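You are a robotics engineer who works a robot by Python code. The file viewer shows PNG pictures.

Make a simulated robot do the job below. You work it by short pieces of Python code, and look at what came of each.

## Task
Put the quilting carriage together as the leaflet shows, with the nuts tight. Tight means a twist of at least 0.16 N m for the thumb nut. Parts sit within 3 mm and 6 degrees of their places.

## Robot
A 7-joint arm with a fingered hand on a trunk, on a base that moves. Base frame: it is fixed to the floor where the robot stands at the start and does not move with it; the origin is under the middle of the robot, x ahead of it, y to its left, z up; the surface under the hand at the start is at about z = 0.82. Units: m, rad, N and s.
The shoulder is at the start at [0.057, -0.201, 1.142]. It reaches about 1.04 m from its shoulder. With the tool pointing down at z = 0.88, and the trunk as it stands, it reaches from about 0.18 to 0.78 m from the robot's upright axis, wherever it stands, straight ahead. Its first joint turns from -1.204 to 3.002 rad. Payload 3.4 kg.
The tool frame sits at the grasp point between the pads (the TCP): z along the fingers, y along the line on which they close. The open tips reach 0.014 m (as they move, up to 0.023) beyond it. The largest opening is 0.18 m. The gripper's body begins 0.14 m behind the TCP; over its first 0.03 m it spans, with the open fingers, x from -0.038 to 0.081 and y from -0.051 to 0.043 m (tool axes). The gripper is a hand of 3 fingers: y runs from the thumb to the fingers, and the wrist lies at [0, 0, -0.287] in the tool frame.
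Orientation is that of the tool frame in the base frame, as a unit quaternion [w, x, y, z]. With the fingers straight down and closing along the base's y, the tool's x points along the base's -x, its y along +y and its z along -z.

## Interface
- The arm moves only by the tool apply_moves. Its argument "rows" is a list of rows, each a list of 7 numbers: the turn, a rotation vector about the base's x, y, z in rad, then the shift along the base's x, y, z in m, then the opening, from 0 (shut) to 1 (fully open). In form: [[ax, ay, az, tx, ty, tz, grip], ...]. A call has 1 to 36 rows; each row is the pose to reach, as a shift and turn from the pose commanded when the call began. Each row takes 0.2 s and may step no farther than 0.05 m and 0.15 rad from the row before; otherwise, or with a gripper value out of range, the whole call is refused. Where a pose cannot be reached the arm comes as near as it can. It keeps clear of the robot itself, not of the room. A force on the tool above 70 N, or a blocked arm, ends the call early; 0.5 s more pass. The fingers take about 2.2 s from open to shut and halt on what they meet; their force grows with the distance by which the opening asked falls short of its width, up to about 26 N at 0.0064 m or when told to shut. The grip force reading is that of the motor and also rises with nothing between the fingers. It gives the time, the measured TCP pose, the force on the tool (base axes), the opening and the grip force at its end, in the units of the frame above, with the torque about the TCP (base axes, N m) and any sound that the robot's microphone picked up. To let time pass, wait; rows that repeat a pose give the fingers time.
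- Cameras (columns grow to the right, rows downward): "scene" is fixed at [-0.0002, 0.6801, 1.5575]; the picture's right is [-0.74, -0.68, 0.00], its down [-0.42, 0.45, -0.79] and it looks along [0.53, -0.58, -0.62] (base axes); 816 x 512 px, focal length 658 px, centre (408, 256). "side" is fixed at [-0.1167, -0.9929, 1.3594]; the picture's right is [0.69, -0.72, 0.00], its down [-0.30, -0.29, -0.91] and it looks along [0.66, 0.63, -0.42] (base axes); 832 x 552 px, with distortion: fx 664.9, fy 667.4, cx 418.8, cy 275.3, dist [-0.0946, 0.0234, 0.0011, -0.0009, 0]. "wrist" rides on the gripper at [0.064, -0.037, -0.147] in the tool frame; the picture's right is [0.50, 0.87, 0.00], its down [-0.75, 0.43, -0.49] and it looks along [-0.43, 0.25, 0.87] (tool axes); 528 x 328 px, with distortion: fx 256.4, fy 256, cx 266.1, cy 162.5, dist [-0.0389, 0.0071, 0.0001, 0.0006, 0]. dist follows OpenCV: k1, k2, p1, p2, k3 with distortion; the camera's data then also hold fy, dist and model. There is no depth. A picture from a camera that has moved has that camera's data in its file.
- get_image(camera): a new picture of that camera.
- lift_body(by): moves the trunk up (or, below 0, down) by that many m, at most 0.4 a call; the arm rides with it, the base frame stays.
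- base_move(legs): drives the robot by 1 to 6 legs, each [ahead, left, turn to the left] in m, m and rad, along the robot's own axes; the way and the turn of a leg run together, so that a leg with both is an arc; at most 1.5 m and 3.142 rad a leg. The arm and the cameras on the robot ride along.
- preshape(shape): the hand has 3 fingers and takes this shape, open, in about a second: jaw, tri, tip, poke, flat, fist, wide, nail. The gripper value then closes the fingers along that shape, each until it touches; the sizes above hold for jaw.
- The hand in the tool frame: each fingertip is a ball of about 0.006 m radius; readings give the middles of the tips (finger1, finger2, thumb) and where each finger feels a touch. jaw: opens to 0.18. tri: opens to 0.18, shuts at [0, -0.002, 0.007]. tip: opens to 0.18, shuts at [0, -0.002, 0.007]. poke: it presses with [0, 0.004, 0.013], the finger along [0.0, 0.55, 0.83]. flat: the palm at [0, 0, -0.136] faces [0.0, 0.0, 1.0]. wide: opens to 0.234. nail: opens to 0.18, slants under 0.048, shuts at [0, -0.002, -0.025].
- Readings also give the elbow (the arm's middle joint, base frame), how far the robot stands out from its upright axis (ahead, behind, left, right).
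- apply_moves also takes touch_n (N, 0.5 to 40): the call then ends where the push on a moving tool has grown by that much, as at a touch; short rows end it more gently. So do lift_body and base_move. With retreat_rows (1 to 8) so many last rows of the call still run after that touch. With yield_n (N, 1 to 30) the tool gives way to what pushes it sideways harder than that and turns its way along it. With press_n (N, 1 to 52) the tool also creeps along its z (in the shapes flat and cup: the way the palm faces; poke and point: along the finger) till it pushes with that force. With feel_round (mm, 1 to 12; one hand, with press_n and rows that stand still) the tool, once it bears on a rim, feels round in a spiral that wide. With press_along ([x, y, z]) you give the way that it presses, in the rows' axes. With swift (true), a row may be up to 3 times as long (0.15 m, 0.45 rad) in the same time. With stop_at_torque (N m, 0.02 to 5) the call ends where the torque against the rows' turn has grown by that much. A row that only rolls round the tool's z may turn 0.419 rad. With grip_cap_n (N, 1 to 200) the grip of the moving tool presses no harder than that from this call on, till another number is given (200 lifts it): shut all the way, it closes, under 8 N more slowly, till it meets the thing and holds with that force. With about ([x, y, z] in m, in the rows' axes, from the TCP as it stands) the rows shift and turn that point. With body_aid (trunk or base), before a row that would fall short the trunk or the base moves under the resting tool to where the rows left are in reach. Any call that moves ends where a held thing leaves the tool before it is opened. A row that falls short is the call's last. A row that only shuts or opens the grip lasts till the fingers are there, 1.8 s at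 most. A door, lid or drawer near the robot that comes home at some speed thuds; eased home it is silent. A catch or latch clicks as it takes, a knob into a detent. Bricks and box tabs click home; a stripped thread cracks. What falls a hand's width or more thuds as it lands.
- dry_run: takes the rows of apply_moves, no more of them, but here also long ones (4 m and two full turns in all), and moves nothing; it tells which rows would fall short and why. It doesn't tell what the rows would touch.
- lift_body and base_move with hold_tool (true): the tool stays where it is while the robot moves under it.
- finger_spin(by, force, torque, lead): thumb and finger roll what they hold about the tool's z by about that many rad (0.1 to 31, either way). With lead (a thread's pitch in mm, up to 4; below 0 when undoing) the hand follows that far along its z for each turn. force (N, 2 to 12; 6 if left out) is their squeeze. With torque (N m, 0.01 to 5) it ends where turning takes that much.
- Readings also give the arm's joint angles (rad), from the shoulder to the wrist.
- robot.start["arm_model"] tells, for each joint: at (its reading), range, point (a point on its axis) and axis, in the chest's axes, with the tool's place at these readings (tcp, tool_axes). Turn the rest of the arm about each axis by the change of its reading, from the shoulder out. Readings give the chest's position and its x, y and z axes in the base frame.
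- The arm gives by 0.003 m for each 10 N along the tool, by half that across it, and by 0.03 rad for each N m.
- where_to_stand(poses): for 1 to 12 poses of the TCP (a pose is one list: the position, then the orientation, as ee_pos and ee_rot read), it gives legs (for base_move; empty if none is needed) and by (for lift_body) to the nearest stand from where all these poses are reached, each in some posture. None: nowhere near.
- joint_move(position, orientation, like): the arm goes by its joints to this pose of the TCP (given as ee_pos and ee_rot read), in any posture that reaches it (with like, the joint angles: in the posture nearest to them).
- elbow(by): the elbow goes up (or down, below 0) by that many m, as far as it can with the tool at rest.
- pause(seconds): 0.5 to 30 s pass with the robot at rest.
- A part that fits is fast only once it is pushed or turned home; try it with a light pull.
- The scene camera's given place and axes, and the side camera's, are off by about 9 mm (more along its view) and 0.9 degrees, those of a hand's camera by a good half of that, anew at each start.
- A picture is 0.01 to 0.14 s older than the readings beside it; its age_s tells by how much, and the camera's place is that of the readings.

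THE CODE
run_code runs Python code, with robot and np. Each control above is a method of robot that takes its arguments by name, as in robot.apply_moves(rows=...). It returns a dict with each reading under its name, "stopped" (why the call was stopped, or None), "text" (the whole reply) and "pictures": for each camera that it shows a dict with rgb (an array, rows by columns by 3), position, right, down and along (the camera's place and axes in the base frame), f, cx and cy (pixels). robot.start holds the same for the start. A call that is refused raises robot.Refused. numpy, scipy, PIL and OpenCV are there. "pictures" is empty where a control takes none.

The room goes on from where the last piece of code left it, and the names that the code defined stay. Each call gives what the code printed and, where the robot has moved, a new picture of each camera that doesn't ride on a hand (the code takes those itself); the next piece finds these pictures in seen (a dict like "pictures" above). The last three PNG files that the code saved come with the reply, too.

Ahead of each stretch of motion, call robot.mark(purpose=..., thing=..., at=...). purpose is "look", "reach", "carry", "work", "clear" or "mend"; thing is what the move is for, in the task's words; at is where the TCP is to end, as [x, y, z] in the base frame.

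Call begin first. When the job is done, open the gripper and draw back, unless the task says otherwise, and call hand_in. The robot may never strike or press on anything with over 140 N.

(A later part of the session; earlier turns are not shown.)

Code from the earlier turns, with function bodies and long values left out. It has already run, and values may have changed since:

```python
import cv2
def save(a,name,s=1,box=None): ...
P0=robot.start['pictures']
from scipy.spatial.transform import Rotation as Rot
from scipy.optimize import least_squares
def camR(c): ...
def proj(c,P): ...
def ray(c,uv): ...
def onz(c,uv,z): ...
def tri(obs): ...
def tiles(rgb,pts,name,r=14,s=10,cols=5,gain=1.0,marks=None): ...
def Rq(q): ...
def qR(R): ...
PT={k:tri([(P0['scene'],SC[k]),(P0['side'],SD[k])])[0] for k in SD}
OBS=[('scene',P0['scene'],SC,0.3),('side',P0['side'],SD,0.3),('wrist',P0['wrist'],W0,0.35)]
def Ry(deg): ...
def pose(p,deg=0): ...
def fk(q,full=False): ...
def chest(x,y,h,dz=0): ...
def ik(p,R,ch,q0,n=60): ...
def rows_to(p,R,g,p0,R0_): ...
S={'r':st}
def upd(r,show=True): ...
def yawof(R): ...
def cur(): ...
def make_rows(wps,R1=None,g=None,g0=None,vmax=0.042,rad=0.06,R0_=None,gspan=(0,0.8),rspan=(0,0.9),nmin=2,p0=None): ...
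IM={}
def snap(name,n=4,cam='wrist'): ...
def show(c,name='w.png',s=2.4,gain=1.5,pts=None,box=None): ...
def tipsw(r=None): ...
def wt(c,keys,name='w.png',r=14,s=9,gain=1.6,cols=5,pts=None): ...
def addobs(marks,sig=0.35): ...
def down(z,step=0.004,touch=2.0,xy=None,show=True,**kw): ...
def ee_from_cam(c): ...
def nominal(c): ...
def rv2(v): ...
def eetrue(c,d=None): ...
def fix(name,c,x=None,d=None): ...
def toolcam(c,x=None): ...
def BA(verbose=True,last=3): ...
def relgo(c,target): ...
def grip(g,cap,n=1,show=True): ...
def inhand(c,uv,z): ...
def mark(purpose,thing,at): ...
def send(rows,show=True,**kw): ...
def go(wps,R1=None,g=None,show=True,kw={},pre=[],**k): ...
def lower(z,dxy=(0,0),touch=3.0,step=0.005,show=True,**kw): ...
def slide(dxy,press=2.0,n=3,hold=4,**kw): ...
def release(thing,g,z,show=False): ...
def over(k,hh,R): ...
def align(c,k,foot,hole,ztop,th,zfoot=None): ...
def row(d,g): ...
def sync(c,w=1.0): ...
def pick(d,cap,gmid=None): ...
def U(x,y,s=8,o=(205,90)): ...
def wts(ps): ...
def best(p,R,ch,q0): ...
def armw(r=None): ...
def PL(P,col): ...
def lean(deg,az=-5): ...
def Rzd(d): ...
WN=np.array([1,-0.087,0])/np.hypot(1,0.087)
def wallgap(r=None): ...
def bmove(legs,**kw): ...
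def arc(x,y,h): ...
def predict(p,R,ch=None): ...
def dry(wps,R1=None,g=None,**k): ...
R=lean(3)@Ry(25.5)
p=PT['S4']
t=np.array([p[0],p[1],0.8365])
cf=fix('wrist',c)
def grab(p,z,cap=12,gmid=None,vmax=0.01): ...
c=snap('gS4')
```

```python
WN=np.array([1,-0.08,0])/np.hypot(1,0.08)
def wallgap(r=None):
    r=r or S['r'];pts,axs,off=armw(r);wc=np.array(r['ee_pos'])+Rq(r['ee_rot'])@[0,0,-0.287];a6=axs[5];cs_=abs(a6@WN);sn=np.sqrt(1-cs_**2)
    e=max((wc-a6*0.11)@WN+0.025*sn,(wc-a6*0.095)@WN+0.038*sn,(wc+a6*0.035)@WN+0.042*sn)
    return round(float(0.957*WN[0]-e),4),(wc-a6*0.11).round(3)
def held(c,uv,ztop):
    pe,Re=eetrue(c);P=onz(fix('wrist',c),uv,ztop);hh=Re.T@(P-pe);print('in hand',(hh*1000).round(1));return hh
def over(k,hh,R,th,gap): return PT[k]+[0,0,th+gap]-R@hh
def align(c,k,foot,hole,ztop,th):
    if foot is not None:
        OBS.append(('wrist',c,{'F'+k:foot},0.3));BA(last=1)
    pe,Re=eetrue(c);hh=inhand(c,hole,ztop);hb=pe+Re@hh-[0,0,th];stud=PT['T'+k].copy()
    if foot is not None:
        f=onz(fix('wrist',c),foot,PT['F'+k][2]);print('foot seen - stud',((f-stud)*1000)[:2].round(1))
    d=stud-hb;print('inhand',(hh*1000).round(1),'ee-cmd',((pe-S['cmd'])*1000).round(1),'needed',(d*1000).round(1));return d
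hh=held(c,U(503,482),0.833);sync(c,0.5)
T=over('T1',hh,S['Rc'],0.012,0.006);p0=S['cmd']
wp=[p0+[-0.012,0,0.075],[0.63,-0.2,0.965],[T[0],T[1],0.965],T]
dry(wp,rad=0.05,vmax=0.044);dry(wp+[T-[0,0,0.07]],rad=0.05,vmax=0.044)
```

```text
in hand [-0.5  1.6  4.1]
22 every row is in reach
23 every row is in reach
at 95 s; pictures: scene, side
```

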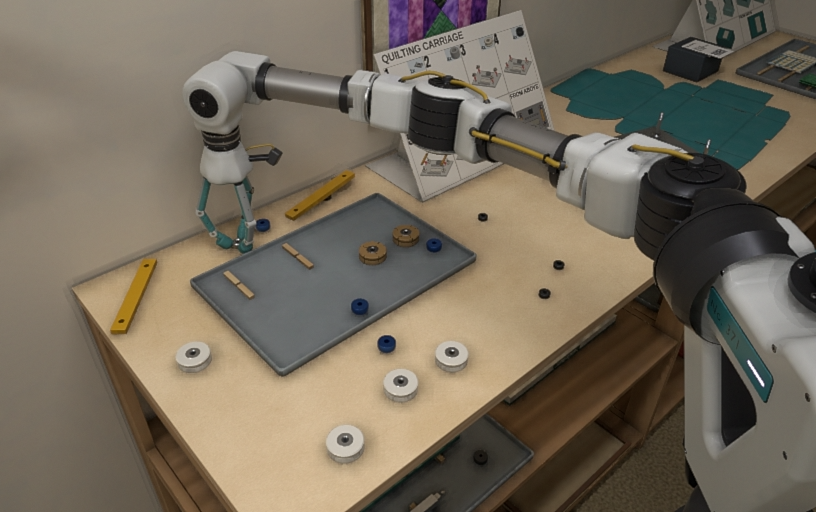

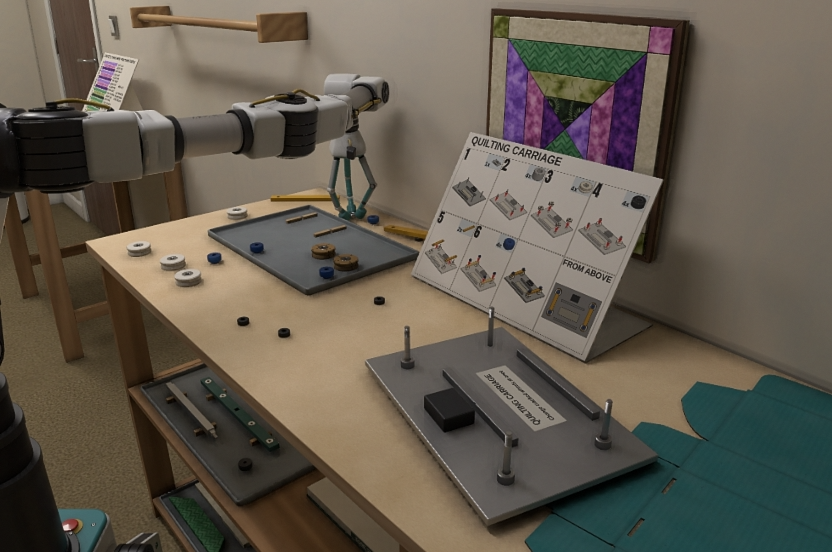

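```python
mark('carry','steel spacer',T-[0,0,0.071])
go(wp,rad=0.05,vmax=0.044)
c=snap('hT1',n=6);show(c,'w.png',s=8,gain=2.5,box=(205,90,325,195))
```

```text
t 101.1 p [ 0.6131 -0.4622  0.929 ] yaw 25.6 tilt [50.8 -6.9] F [0.0, 0.5, -0.1] M [0.03, 0.01, 0.04] open 0.0145 gf 8.3 stopped None
    fingertips: [[0.0125, 0.0066, 0.0071], [-0.0131, 0.0072, 0.0074], [0.0001, -0.0124, 0.007]]
    touch: [[0.0079, 0.0065, 0.0065], [-0.0086, 0.0058, 0.007], [0.0009, -0.0082, 0.0069]]
    joint angles: [1.574, 2.306, -1.389, 1.152, -1.529, 1.634, 0.789]
    joints allow a turn about the tool's z of: [2.269, -3.665]
    err [ 0.8 -0.9  2.9]
at 101 s; pictures: scene, side, w.png
```

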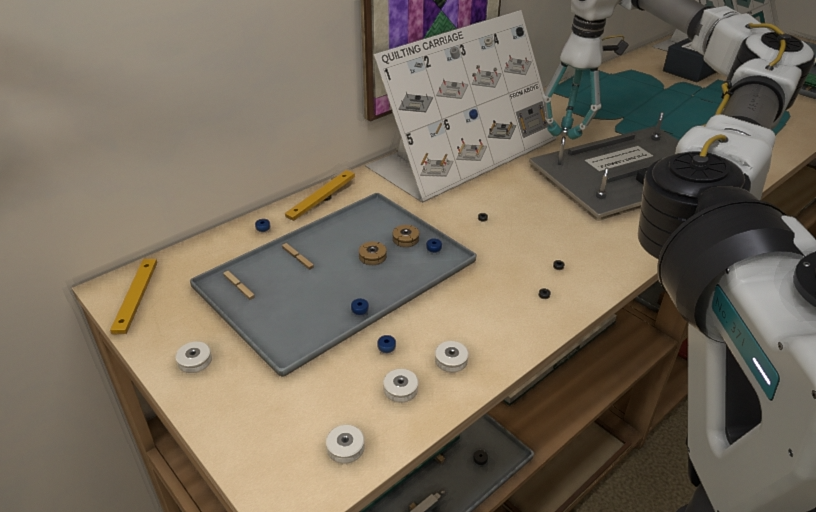

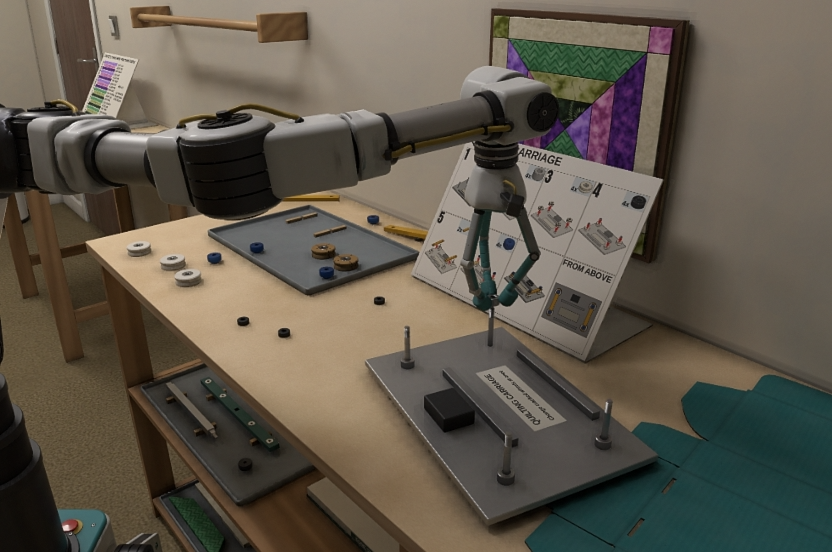

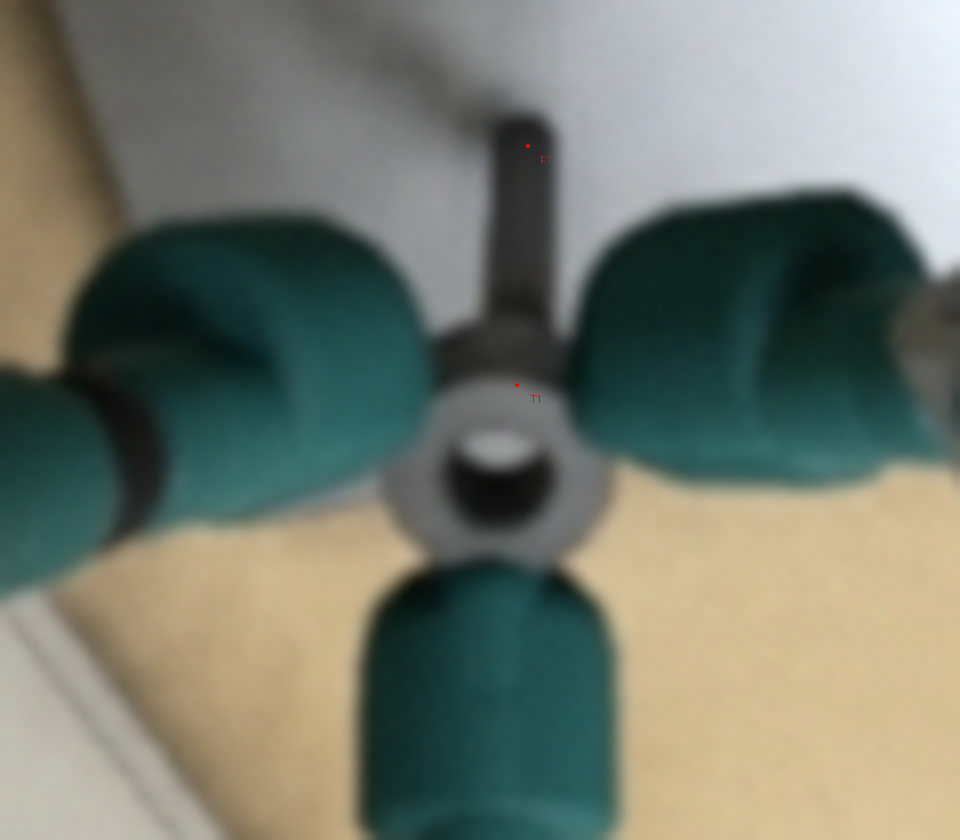

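```python
def put_on(d,depth,touch=4,step=0.005):
    gap=-d[2];zs=[0.35*(gap-0.002),0.75*(gap-0.002),gap-0.002,gap-0.001,gap+0.0005,gap+0.002,gap+0.0045]
    while zs[-1]<gap+depth+0.004: zs.append(zs[-1]+(step if zs[-1]<gap+depth-0.007 else 0.003))
    rows=[row([d[0],d[1],-z],S['g']) for z in zs];z0=cur()[0][2]
    r=send(rows,touch_n=touch);print('   went past the tip by',round((z0-cur()[0][2]-gap)*1000,1),'of',depth*1000);return z0-cur()[0][2]-gap
d=align(c,'1',U(525,142),U(499,477),hh[2],0.012)
put_on(d,0.065)
c=snap('i');show(c,'w.png',s=8,gain=2.5,box=(205,90,325,195))
```

```text
wrist [  9.8 -12.1  -1.3  -2.2  -2.4  -2.9] [1.3 1.  0.9 0.6 0.6 0.6]
wrist 1 rms 0.07 F1 [0.1 0.1] [ 0.1  0.   0.  -0.1  0.2  0.1]
foot seen - stud [ 0.1 -0.3]
inhand [-0.4  1.   4.1] ee-cmd [ 0.3 -0.7  1.9] needed [-0.2  1.1 -7.9]
t 103.9 p [ 0.6137 -0.4607  0.9049] yaw 25.7 tilt [49.9 -2.9] F [-0.8, -0.4, -0.4] M [-0.03, 0.01, -0.02] open 0.0142 gf 9.8 stopped stopped in row 11: the force on the tool changed by as much as was asked; the commanded pose now lies on the row's line, as far along as the tool got
    fingertips: [[0.0125, 0.0066, 0.0071], [-0.0121, 0.0077, 0.0068], [0.0004, -0.0133, 0.0072]]
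    touch: [[0.0075, 0.0068, 0.0068], [-0.009, 0.0057, 0.008], [-0.0001, -0.0088, 0.0074]]
    joint angles: [1.6, 2.309, -1.449, 1.168, -1.527, 1.59, 0.796]
    joints allow a turn about the tool's z of: [2.269, -3.665]
    stopped in row 11: the force on the tool changed by as much as was asked; the commanded pose now lies on the row's line, as far along as the tool got
    err [ 1.7 -0.5  0. ]
   went past the tip by 16.2 of 65.0
at 104 s; pictures: scene, side, w.png
```

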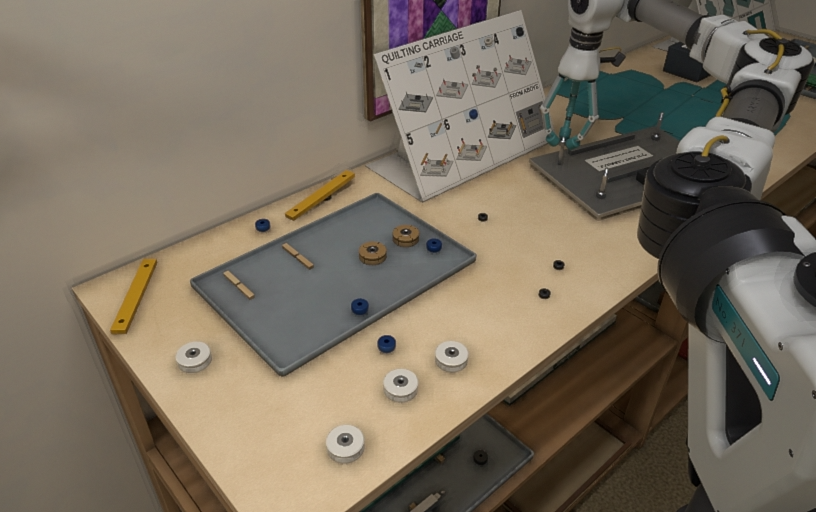

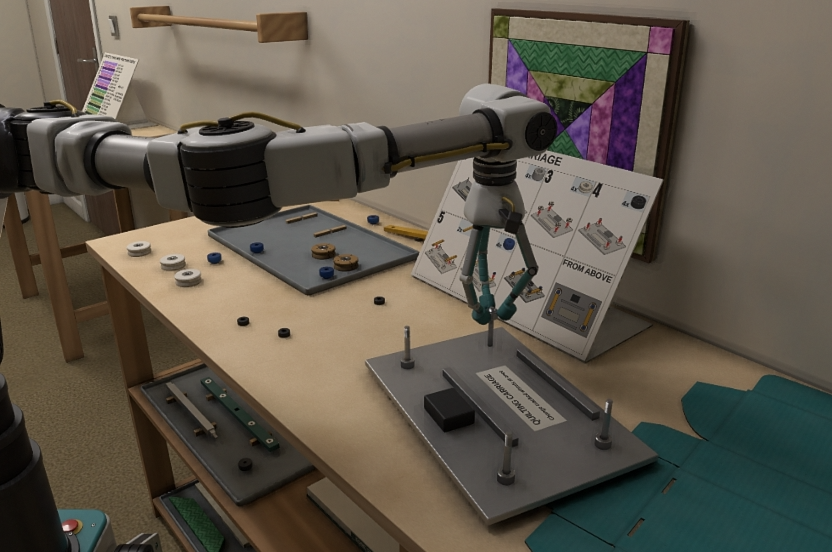

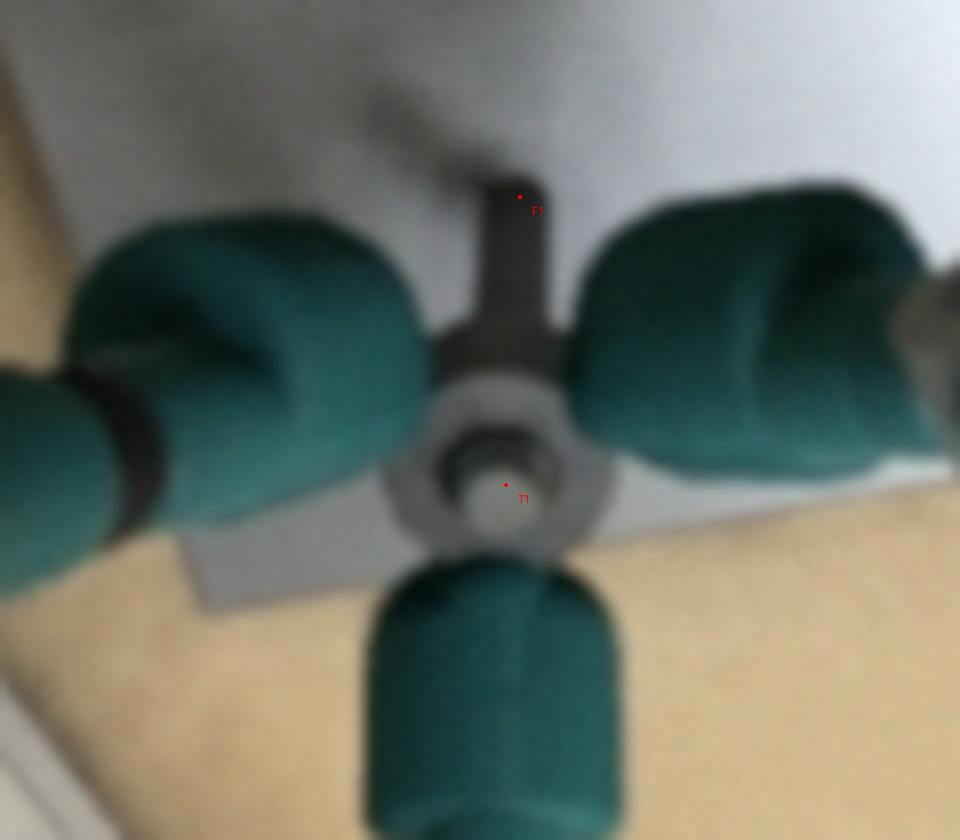

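```python
lower(0.851,(-0.0006,0.0),touch=6)
c=snap('i');show(c,'w.png',s=8,gain=2.5,box=(205,90,325,195))
```

```text
t 106.9 p [ 0.6125 -0.4611  0.8534] yaw 25.6 tilt [50.8 -6.9] F [-0.5, 0.6, 3.2] M [0.01, 0.02, 0.01] open 0.0155 gf 10.6 stopped stopped in row 11: the force on the tool changed by as much as was asked; the commanded pose now lies on the row's line, as far along as the tool got
    fingertips: [[0.0125, 0.0066, 0.0071], [-0.0121, 0.0077, 0.0068], [0.0004, -0.0133, 0.0072]]
    touch: [[0.0079, 0.0063, 0.0075], [-0.009, 0.0046, 0.0074], [-0.0008, -0.0093, 0.0067]]
    joint angles: [1.656, 2.309, -1.574, 1.173, -1.531, 1.497, 0.796]
    joints allow a turn about the tool's z of: [2.269, -3.665]
    stopped in row 11: the force on the tool changed by as much as was asked; the commanded pose now lies on the row's line, as far along as the tool got
    err [ 1.1 -0.9  0. ]
at 107 s; pictures: scene, side, w.png
```

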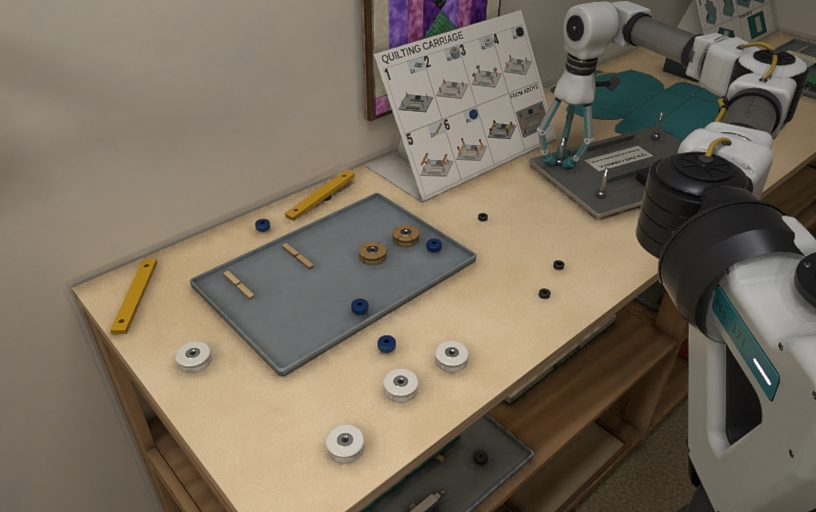

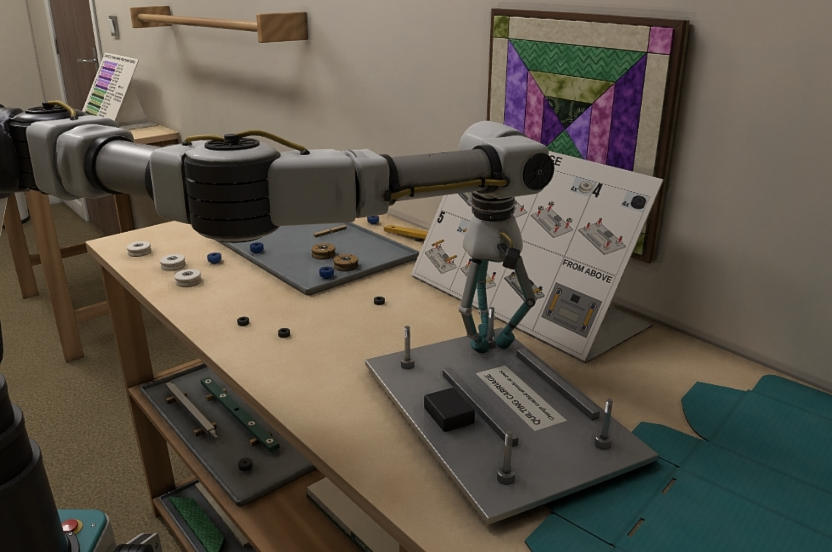

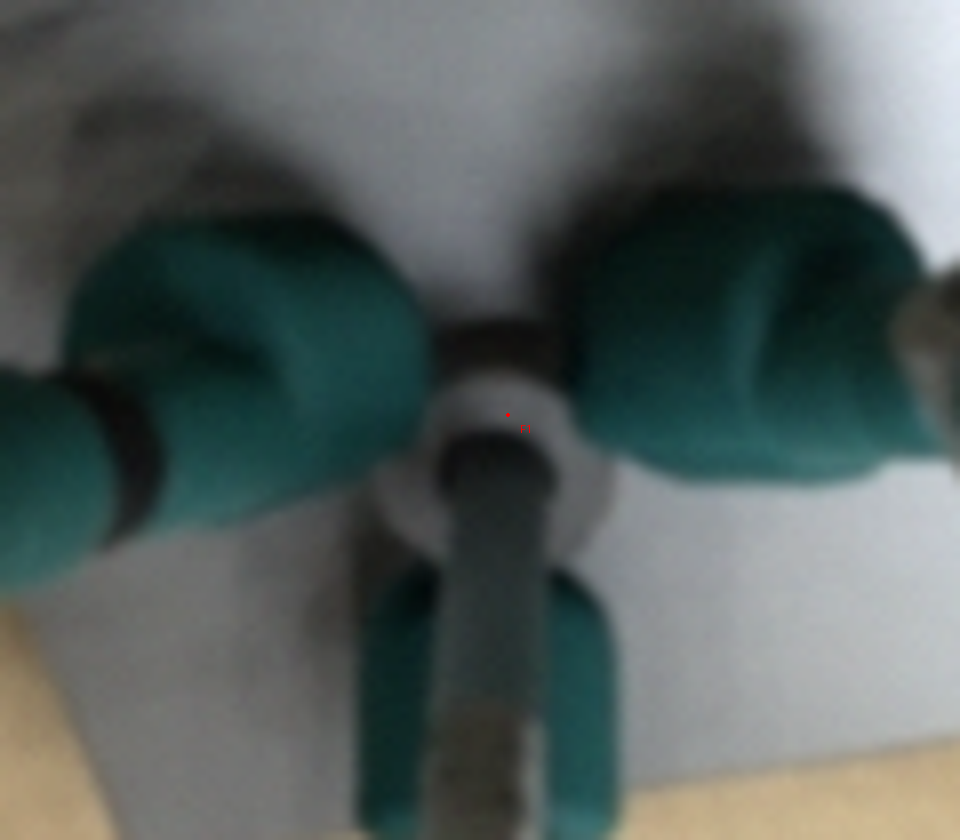

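```python
release('steel spacer',0.18,0.94)
c=snap('rT1',n=6);b=snap('bT1',cam='side',n=6)
p=PT['W4'];p0=S['cmd']
mark('reach','white wheel',[p[0],p[1],0.837])
go([[0.615,-0.35,0.965],[p[0]-0.01,p[1]-0.03,0.93],[p[0],p[1],0.868]],Ry(30),0.36,rad=0.07,vmax=0.046)
c=snap('hW4',n=6);show(c,'w.png',s=5,gain=1.3,box=(150,50,390,230))
show(b,'s.png',s=4,gain=1.5,box=(350,280,680,540));show(IM['rT1'],'r.png',gain=2)
```

```text
t 115.3 p [0.7003 0.3939 0.8704] yaw 30.0 tilt [ 3.  -3.3] F [-0.1, 0.2, -0.4] M [0.02, 0.03, -0.01] open 0.0628 gf 0.0 stopped None
    fingertips: [[0.0308, 0.0188, 0.0083], [-0.0335, 0.0193, 0.0071], [0.0003, -0.038, 0.0072]]
    joint angles: [1.529, 0.735, -1.185, 1.072, -1.82, 1.751, 2.147]
    joints allow a turn about the tool's z of: [0.873, -5.061]
    err [0.7 0.1 2.4]
at 115 s; pictures: scene, side, w.png, s.png, r.png
```

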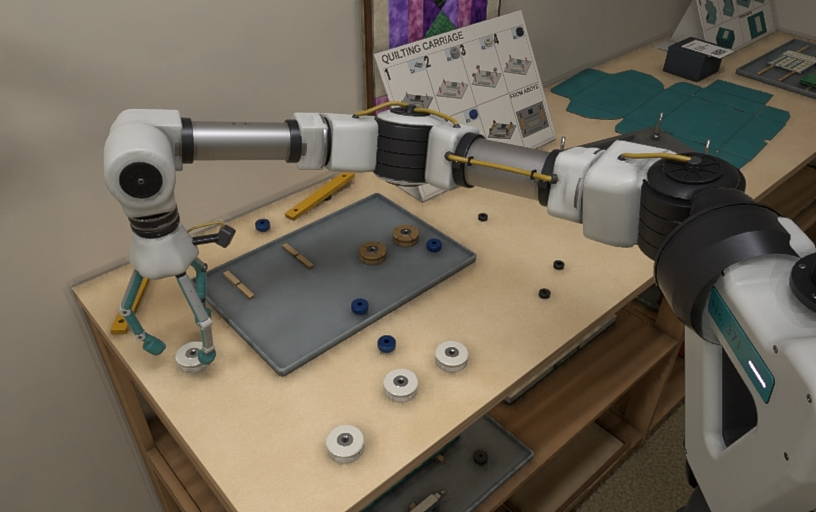

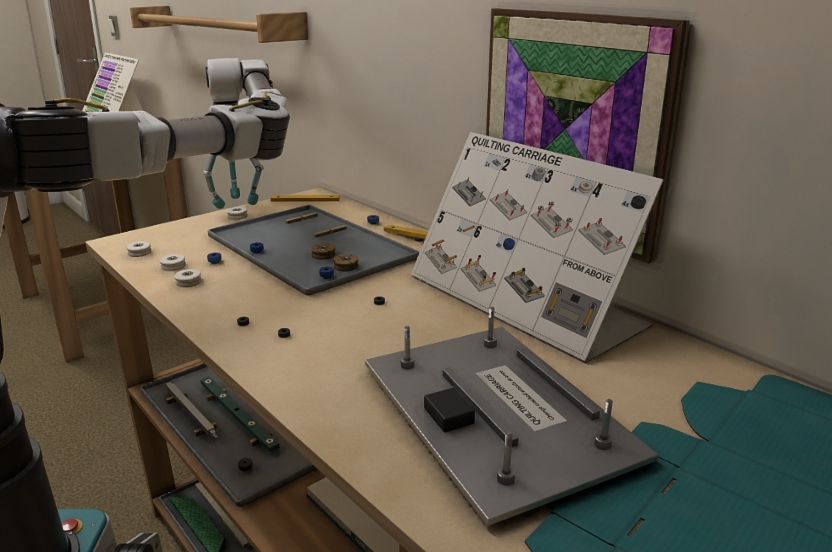

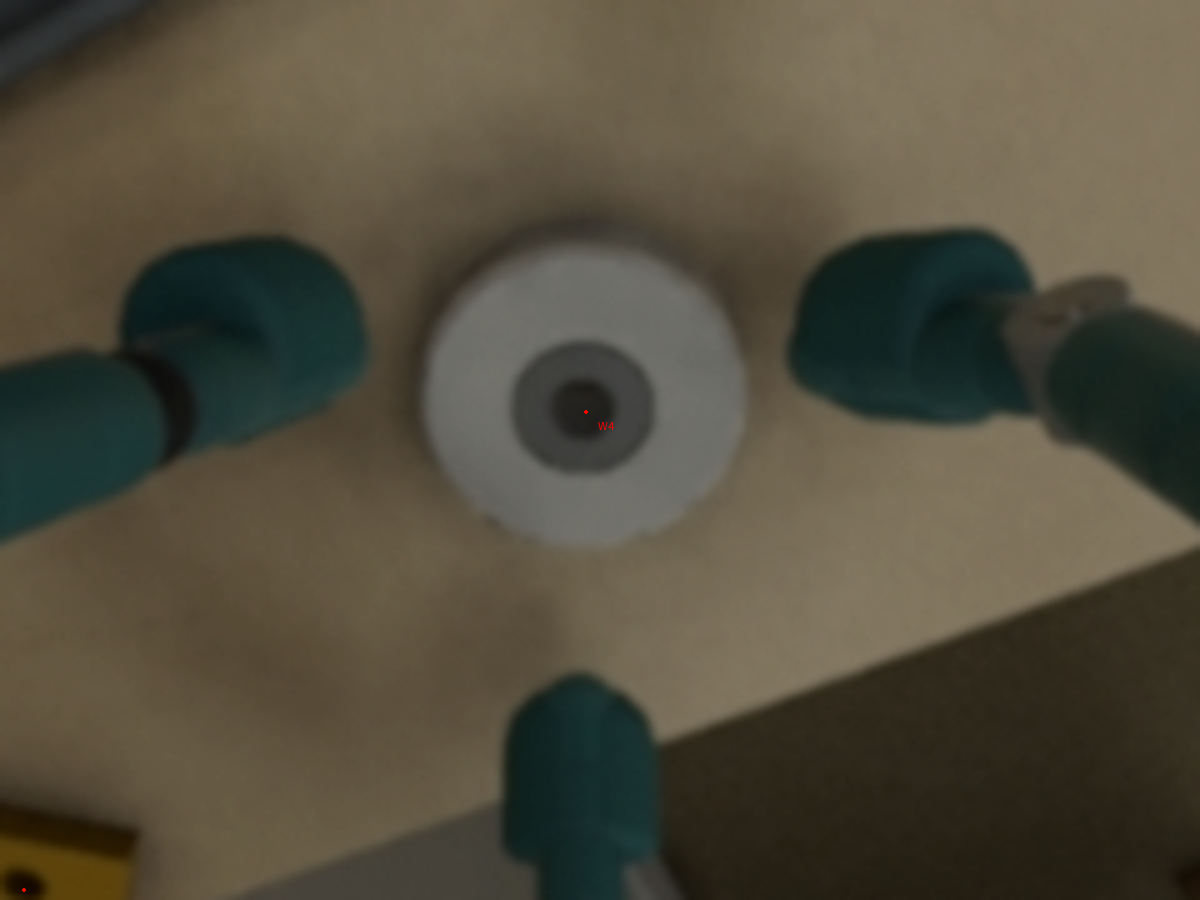

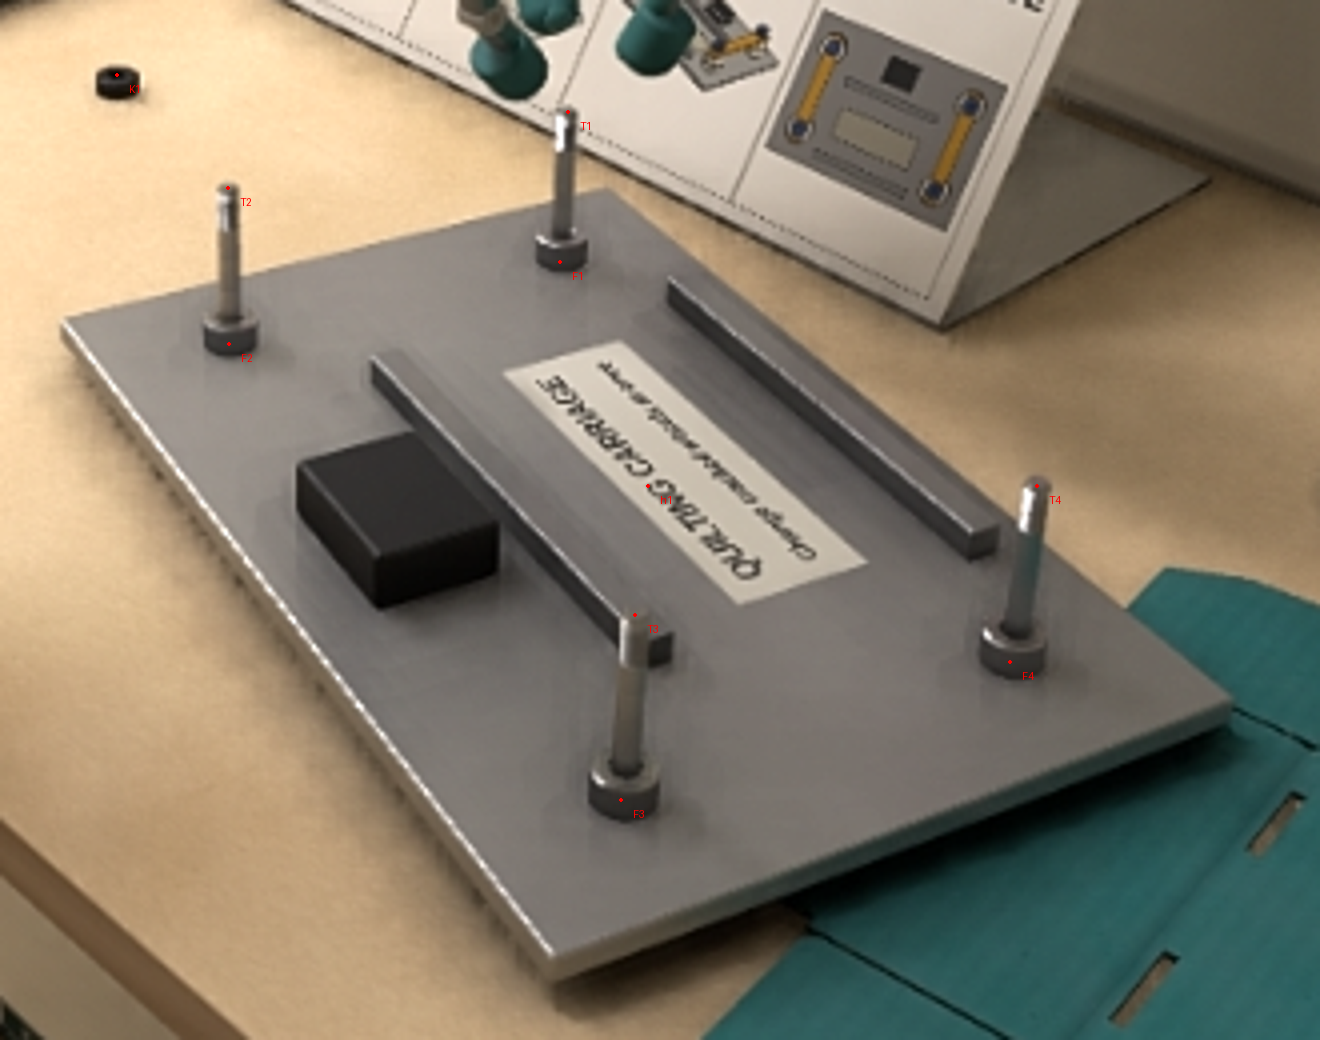

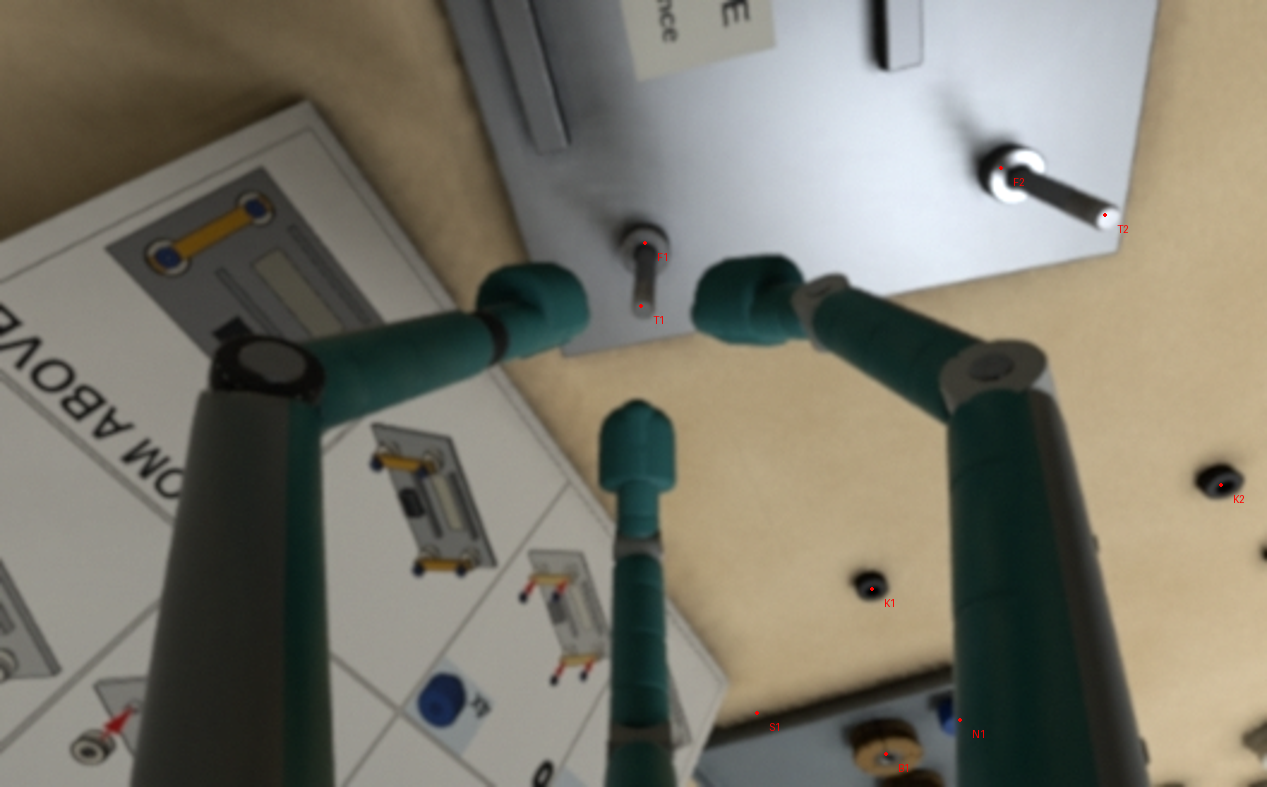

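```python
OBS.append(('wrist',c,{'W4':(150+583/5,50+408/5),'Y2b':(150+24/5,50+886/5)},0.35));BA(last=1);print(PT['W4'],eetrue(c)[0]-S['cmd']);sync(c,0.8)
grab(PT['W4'],0.8375,cap=12)
c=snap('gW4',n=5);show(c,'w.png',s=6,gain=1.4,box=(185,80,345,220),pts={})
def gray(a): return cv2.GaussianBlur(cv2.cvtColor(a,cv2.COLOR_RGB2GRAY).astype(np.float32),(0,0),0.7)
REF=gray(P0['side']['rgb']);cd0=None
PATCH=[((366,361),0.838),((502,328),0.838),((488,520),0.838),((657,457),0.838),((476,373),0.839),((505,366),0.839),((535,430),0.839),((566,420),0.839),((445,425),0.845),((425,398),0.855),((596,415),0.845)]
def platemove(b,verbose=False):
    G=gray(b['rgb']);cd=fix('side',P0['side']);A=[];y=[];cen=(PT['T1']+PT['T3'])[:2]/2
    for (u,v),z in PATCH:
        r=8;T0=REF[v-r:v+r,u-r:u+r];T0=(T0-T0.mean())/T0.std()
        def res(s):
            Wp=cv2.getRectSubPix(G,(2*r,2*r),(u-0.5+s[0],v-0.5+s[1]));return ((Wp-Wp.mean())/Wp.std()-T0).ravel()
        g=min(((np.mean(res((i,j))**2),i,j) for i in range(-4,5) for j in range(-4,5)))
        s=least_squares(res,np.array(g[1:])+0.01,diff_step=None,jac=lambda s:np.c_[(res(s+[0.1,0])-res(s-[0.1,0]))/0.2,(res(s+[0,0.1])-res(s-[0,0.1]))/0.2])
        q=np.mean(s.fun**2)
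        if verbose: print((u,v),s.x.round(2),round(q,3))
        if q>0.08: continue
        P=onz(cd,(u,v),z);Jp=np.c_[(proj(cd,P+[1e-3,0,0])-proj(cd,P)).ravel(),(proj(cd,P+[0,1e-3,0])-proj(cd,P)).ravel()]/1e-3
        rr=P[:2]-cen;A.append(Jp@np.array([[1,0,-rr[1]],[0,1,rr[0]]]));y.append(s.x)
    if len(y)<3: print('plate hidden');return None
    x=np.linalg.lstsq(np.vstack(A),np.concatenate(y),rcond=None)[0];print('plate moved mm,mm,mrad',(x*1000).round(2),'patches',len(y));return x
platemove(IM['bT1'],True)
wt(IM['rT1'],['T1','T2','K1','K2'],name='t.png',r=14,s=9,cols=4,gain=1.8);wA=S['wt']
wt(IM['rT2'],['T2','T1','K1','K2','K3'],name='t2.png',r=14,s=9,cols=5,gain=2.2);wB=S['wt']
```

```text
wrist [  9.7 -11.7  -1.1  -2.2  -2.3  -2.9] [1.3 1.  0.9 0.5 0.6 0.6]
wrist 2 rms 0.09 Y2b [-0.1  0.1] [ 0.1 -0.1  0.   0.   0.2  0.2]
[0.69977961 0.39352329 0.83937416] [0.00089293 0.00012249 0.00210633]
t 117.9 p [0.7007 0.3938 0.8361] yaw 30.0 tilt [ 1.  -3.9] F [-0.5, 0.6, 0.3] M [0.01, 0.02, -0.01] open 0.0447 gf 11.6 stopped None
    fingertips: [[0.0248, 0.0128, 0.0071], [-0.0248, 0.0154, 0.0064], [0.0, -0.0279, 0.0069]]
    touch: [[0.0205, 0.0125, 0.0068], [-0.0215, 0.0132, 0.0073], [-0.0002, -0.0245, 0.0072]]
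    joint angles: [1.48, 0.738, -1.192, 1.075, -1.829, 1.7, 2.147]
    joints allow a turn about the tool's z of: [0.873, -5.061]
    err [ 0.9  0.3 -1.4]
(366, 361) [ 0.08 -0.08] 0.006
(502, 328) [ 0.09 -0.3 ] 0.062
(488, 520) [ 0.29 -0.21] 0.015
(657, 457) [-0.06 -0.23] 0.006
(476, 373) [ 0.2  -0.27] 0.013
(505, 366) [ 0.02 -0.03] 0.014
(535, 430) [ 0.15 -0.22] 0.02
(566, 420) [ 0.23 -0.1 ] 0.002
(445, 425) [ 0.21 -0.03] 0.004
(425, 398) [ 0.13 -0.11] 0.001
(596, 415) [ 0.27 -0.05] 0.019
plate moved mm,mm,mrad [0.38 0.05 0.4 ] patches 11
at 118 s; pictures: scene, side, w.png, t.png, t2.png
```

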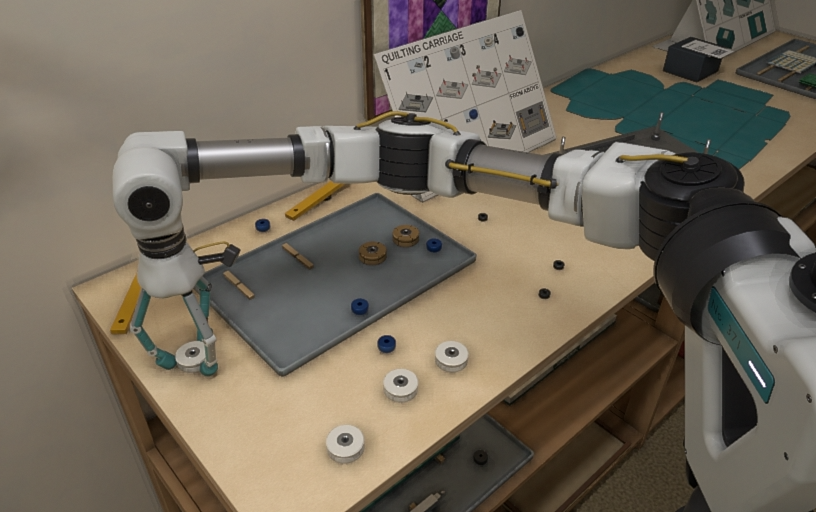

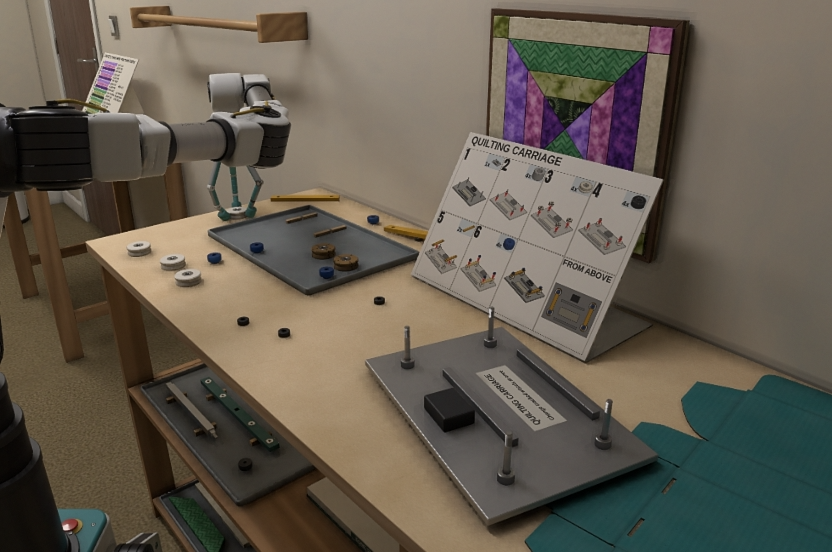

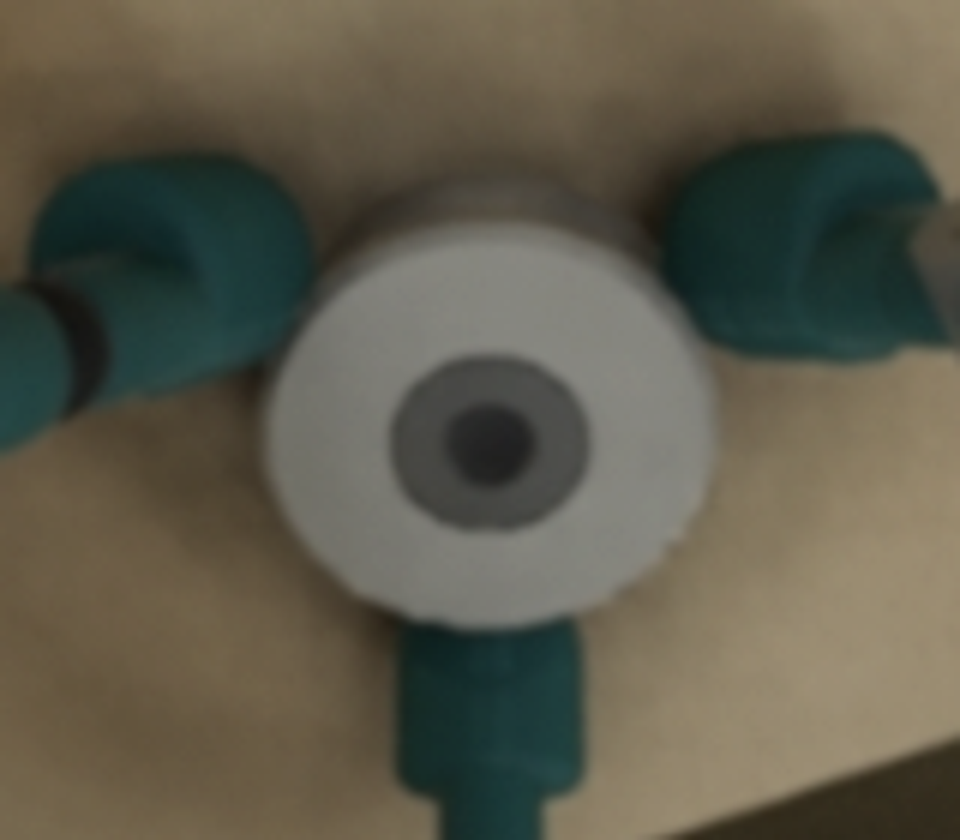

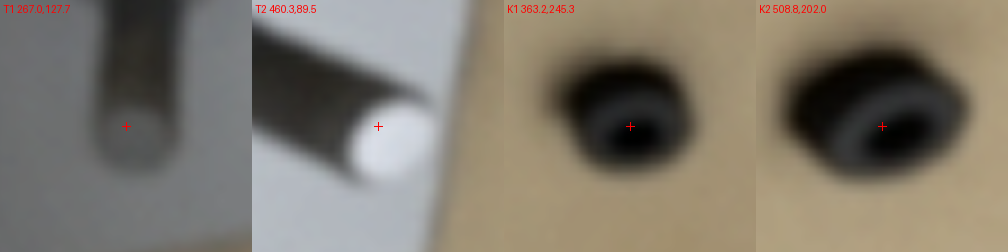

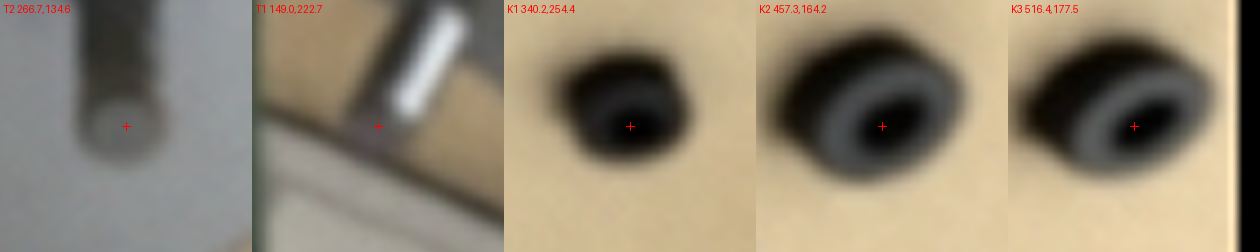

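```python
S['wt']=wA;addobs({'T1':(137,138),'T2':(392,141),'K1':(636,134),'K2':(896,132)},0.35)
S['wt']=wB;addobs({'T2':(123,128),'T1':(377,134),'K1':(634,124),'K2':(889,120),'K3':(1143,121)},0.35)
SDV=BA()
for k in ['T1','T2','T3','T4','F1','F2','F3','F4']: print(k,PT[k].round(4),(SDV[k]*1000).round(1))
def U6(x,y): return (185+x/6,80+y/6)
hh=held(c,U6(490,445),0.8394);sync(c,0.5)
T=over('T1',hh,S['Rc'],0.018,0.006);p0=S['cmd']
mark('carry','white wheel',T-[0,0,0.059])
go([p0+[0,0,0.08],[0.62,-0.2,0.965],[T[0],T[1],0.965],T],rad=0.05,vmax=0.045)
c=snap('hT1',n=6);show(c,'w.png',s=6,gain=1.6,box=(185,60,345,220))
b=snap('b',cam='side',n=6);pe,Re=eetrue(c);show(b,'s.png',s=12,gain=1.6,box=(455,275,530,355),pts={'T1':PT['T1'],'h':pe+Re@hh})
```

```text
wrist [ 10.3 -11.4  -1.2  -2.   -2.8  -2.7] [1.1 0.9 0.8 0.5 0.5 0.6]
wrist 2 rms 0.09 Y2b [-0.   0.2] [ 0.1 -0.2  0.1  0.   0.3  0.2]
wrist 4 rms 0.11 T2 [-0.  -0.2] [-0.5 -0.3  0.2  0.2 -0.8 -0.4]
wrist 5 rms 0.18 T1 [-0.  -0.4] [ 0.3 -0.1 -1.2  0.1  0.2 -0.2]
T1 [ 0.6123 -0.4597  0.904 ] [0.6 0.5 0.5]
T2 [ 0.4808 -0.4093  0.9039] [0.5 0.5 0.5]
T3 [ 0.3841 -0.6612  0.904 ] [0.5 0.5 0.5]
T4 [ 0.5157 -0.7116  0.9042] [0.6 0.6 0.5]
F1 [ 0.6123 -0.46    0.8391] [0.6 0.6 0.5]
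F2 [ 0.4809 -0.4097  0.8391] [0.5 0.6 0.5]
F3 [ 0.3841 -0.6615  0.8391] [0.6 0.6 0.5]
F4 [ 0.5157 -0.712   0.8392] [0.6 0.5 0.5]
in hand [-0.2  0.3 -2.6]
t 124.1 p [ 0.6116 -0.4608  0.9252] yaw 30.0 tilt [-4.2 -7.3] F [0.0, -0.6, -0.3] M [0.0, 0.0, -0.01] open 0.0447 gf 12.2 stopped None
    fingertips: [[0.0226, 0.015, 0.0072], [-0.0248, 0.0154, 0.0064], [0.0, -0.0279, 0.0069]]
    touch: [[0.0199, 0.0119, 0.0067], [-0.0226, 0.0127, 0.0066], [-0.0014, -0.0237, 0.0074]]
    joint angles: [1.555, 2.267, -1.391, 1.108, -1.534, 1.67, 0.707]
    joints allow a turn about the tool's z of: [2.269, -3.665]
    err [-0.7 -0.7 -0.2]
at 124 s; pictures: scene, side, w.png, s.png
```

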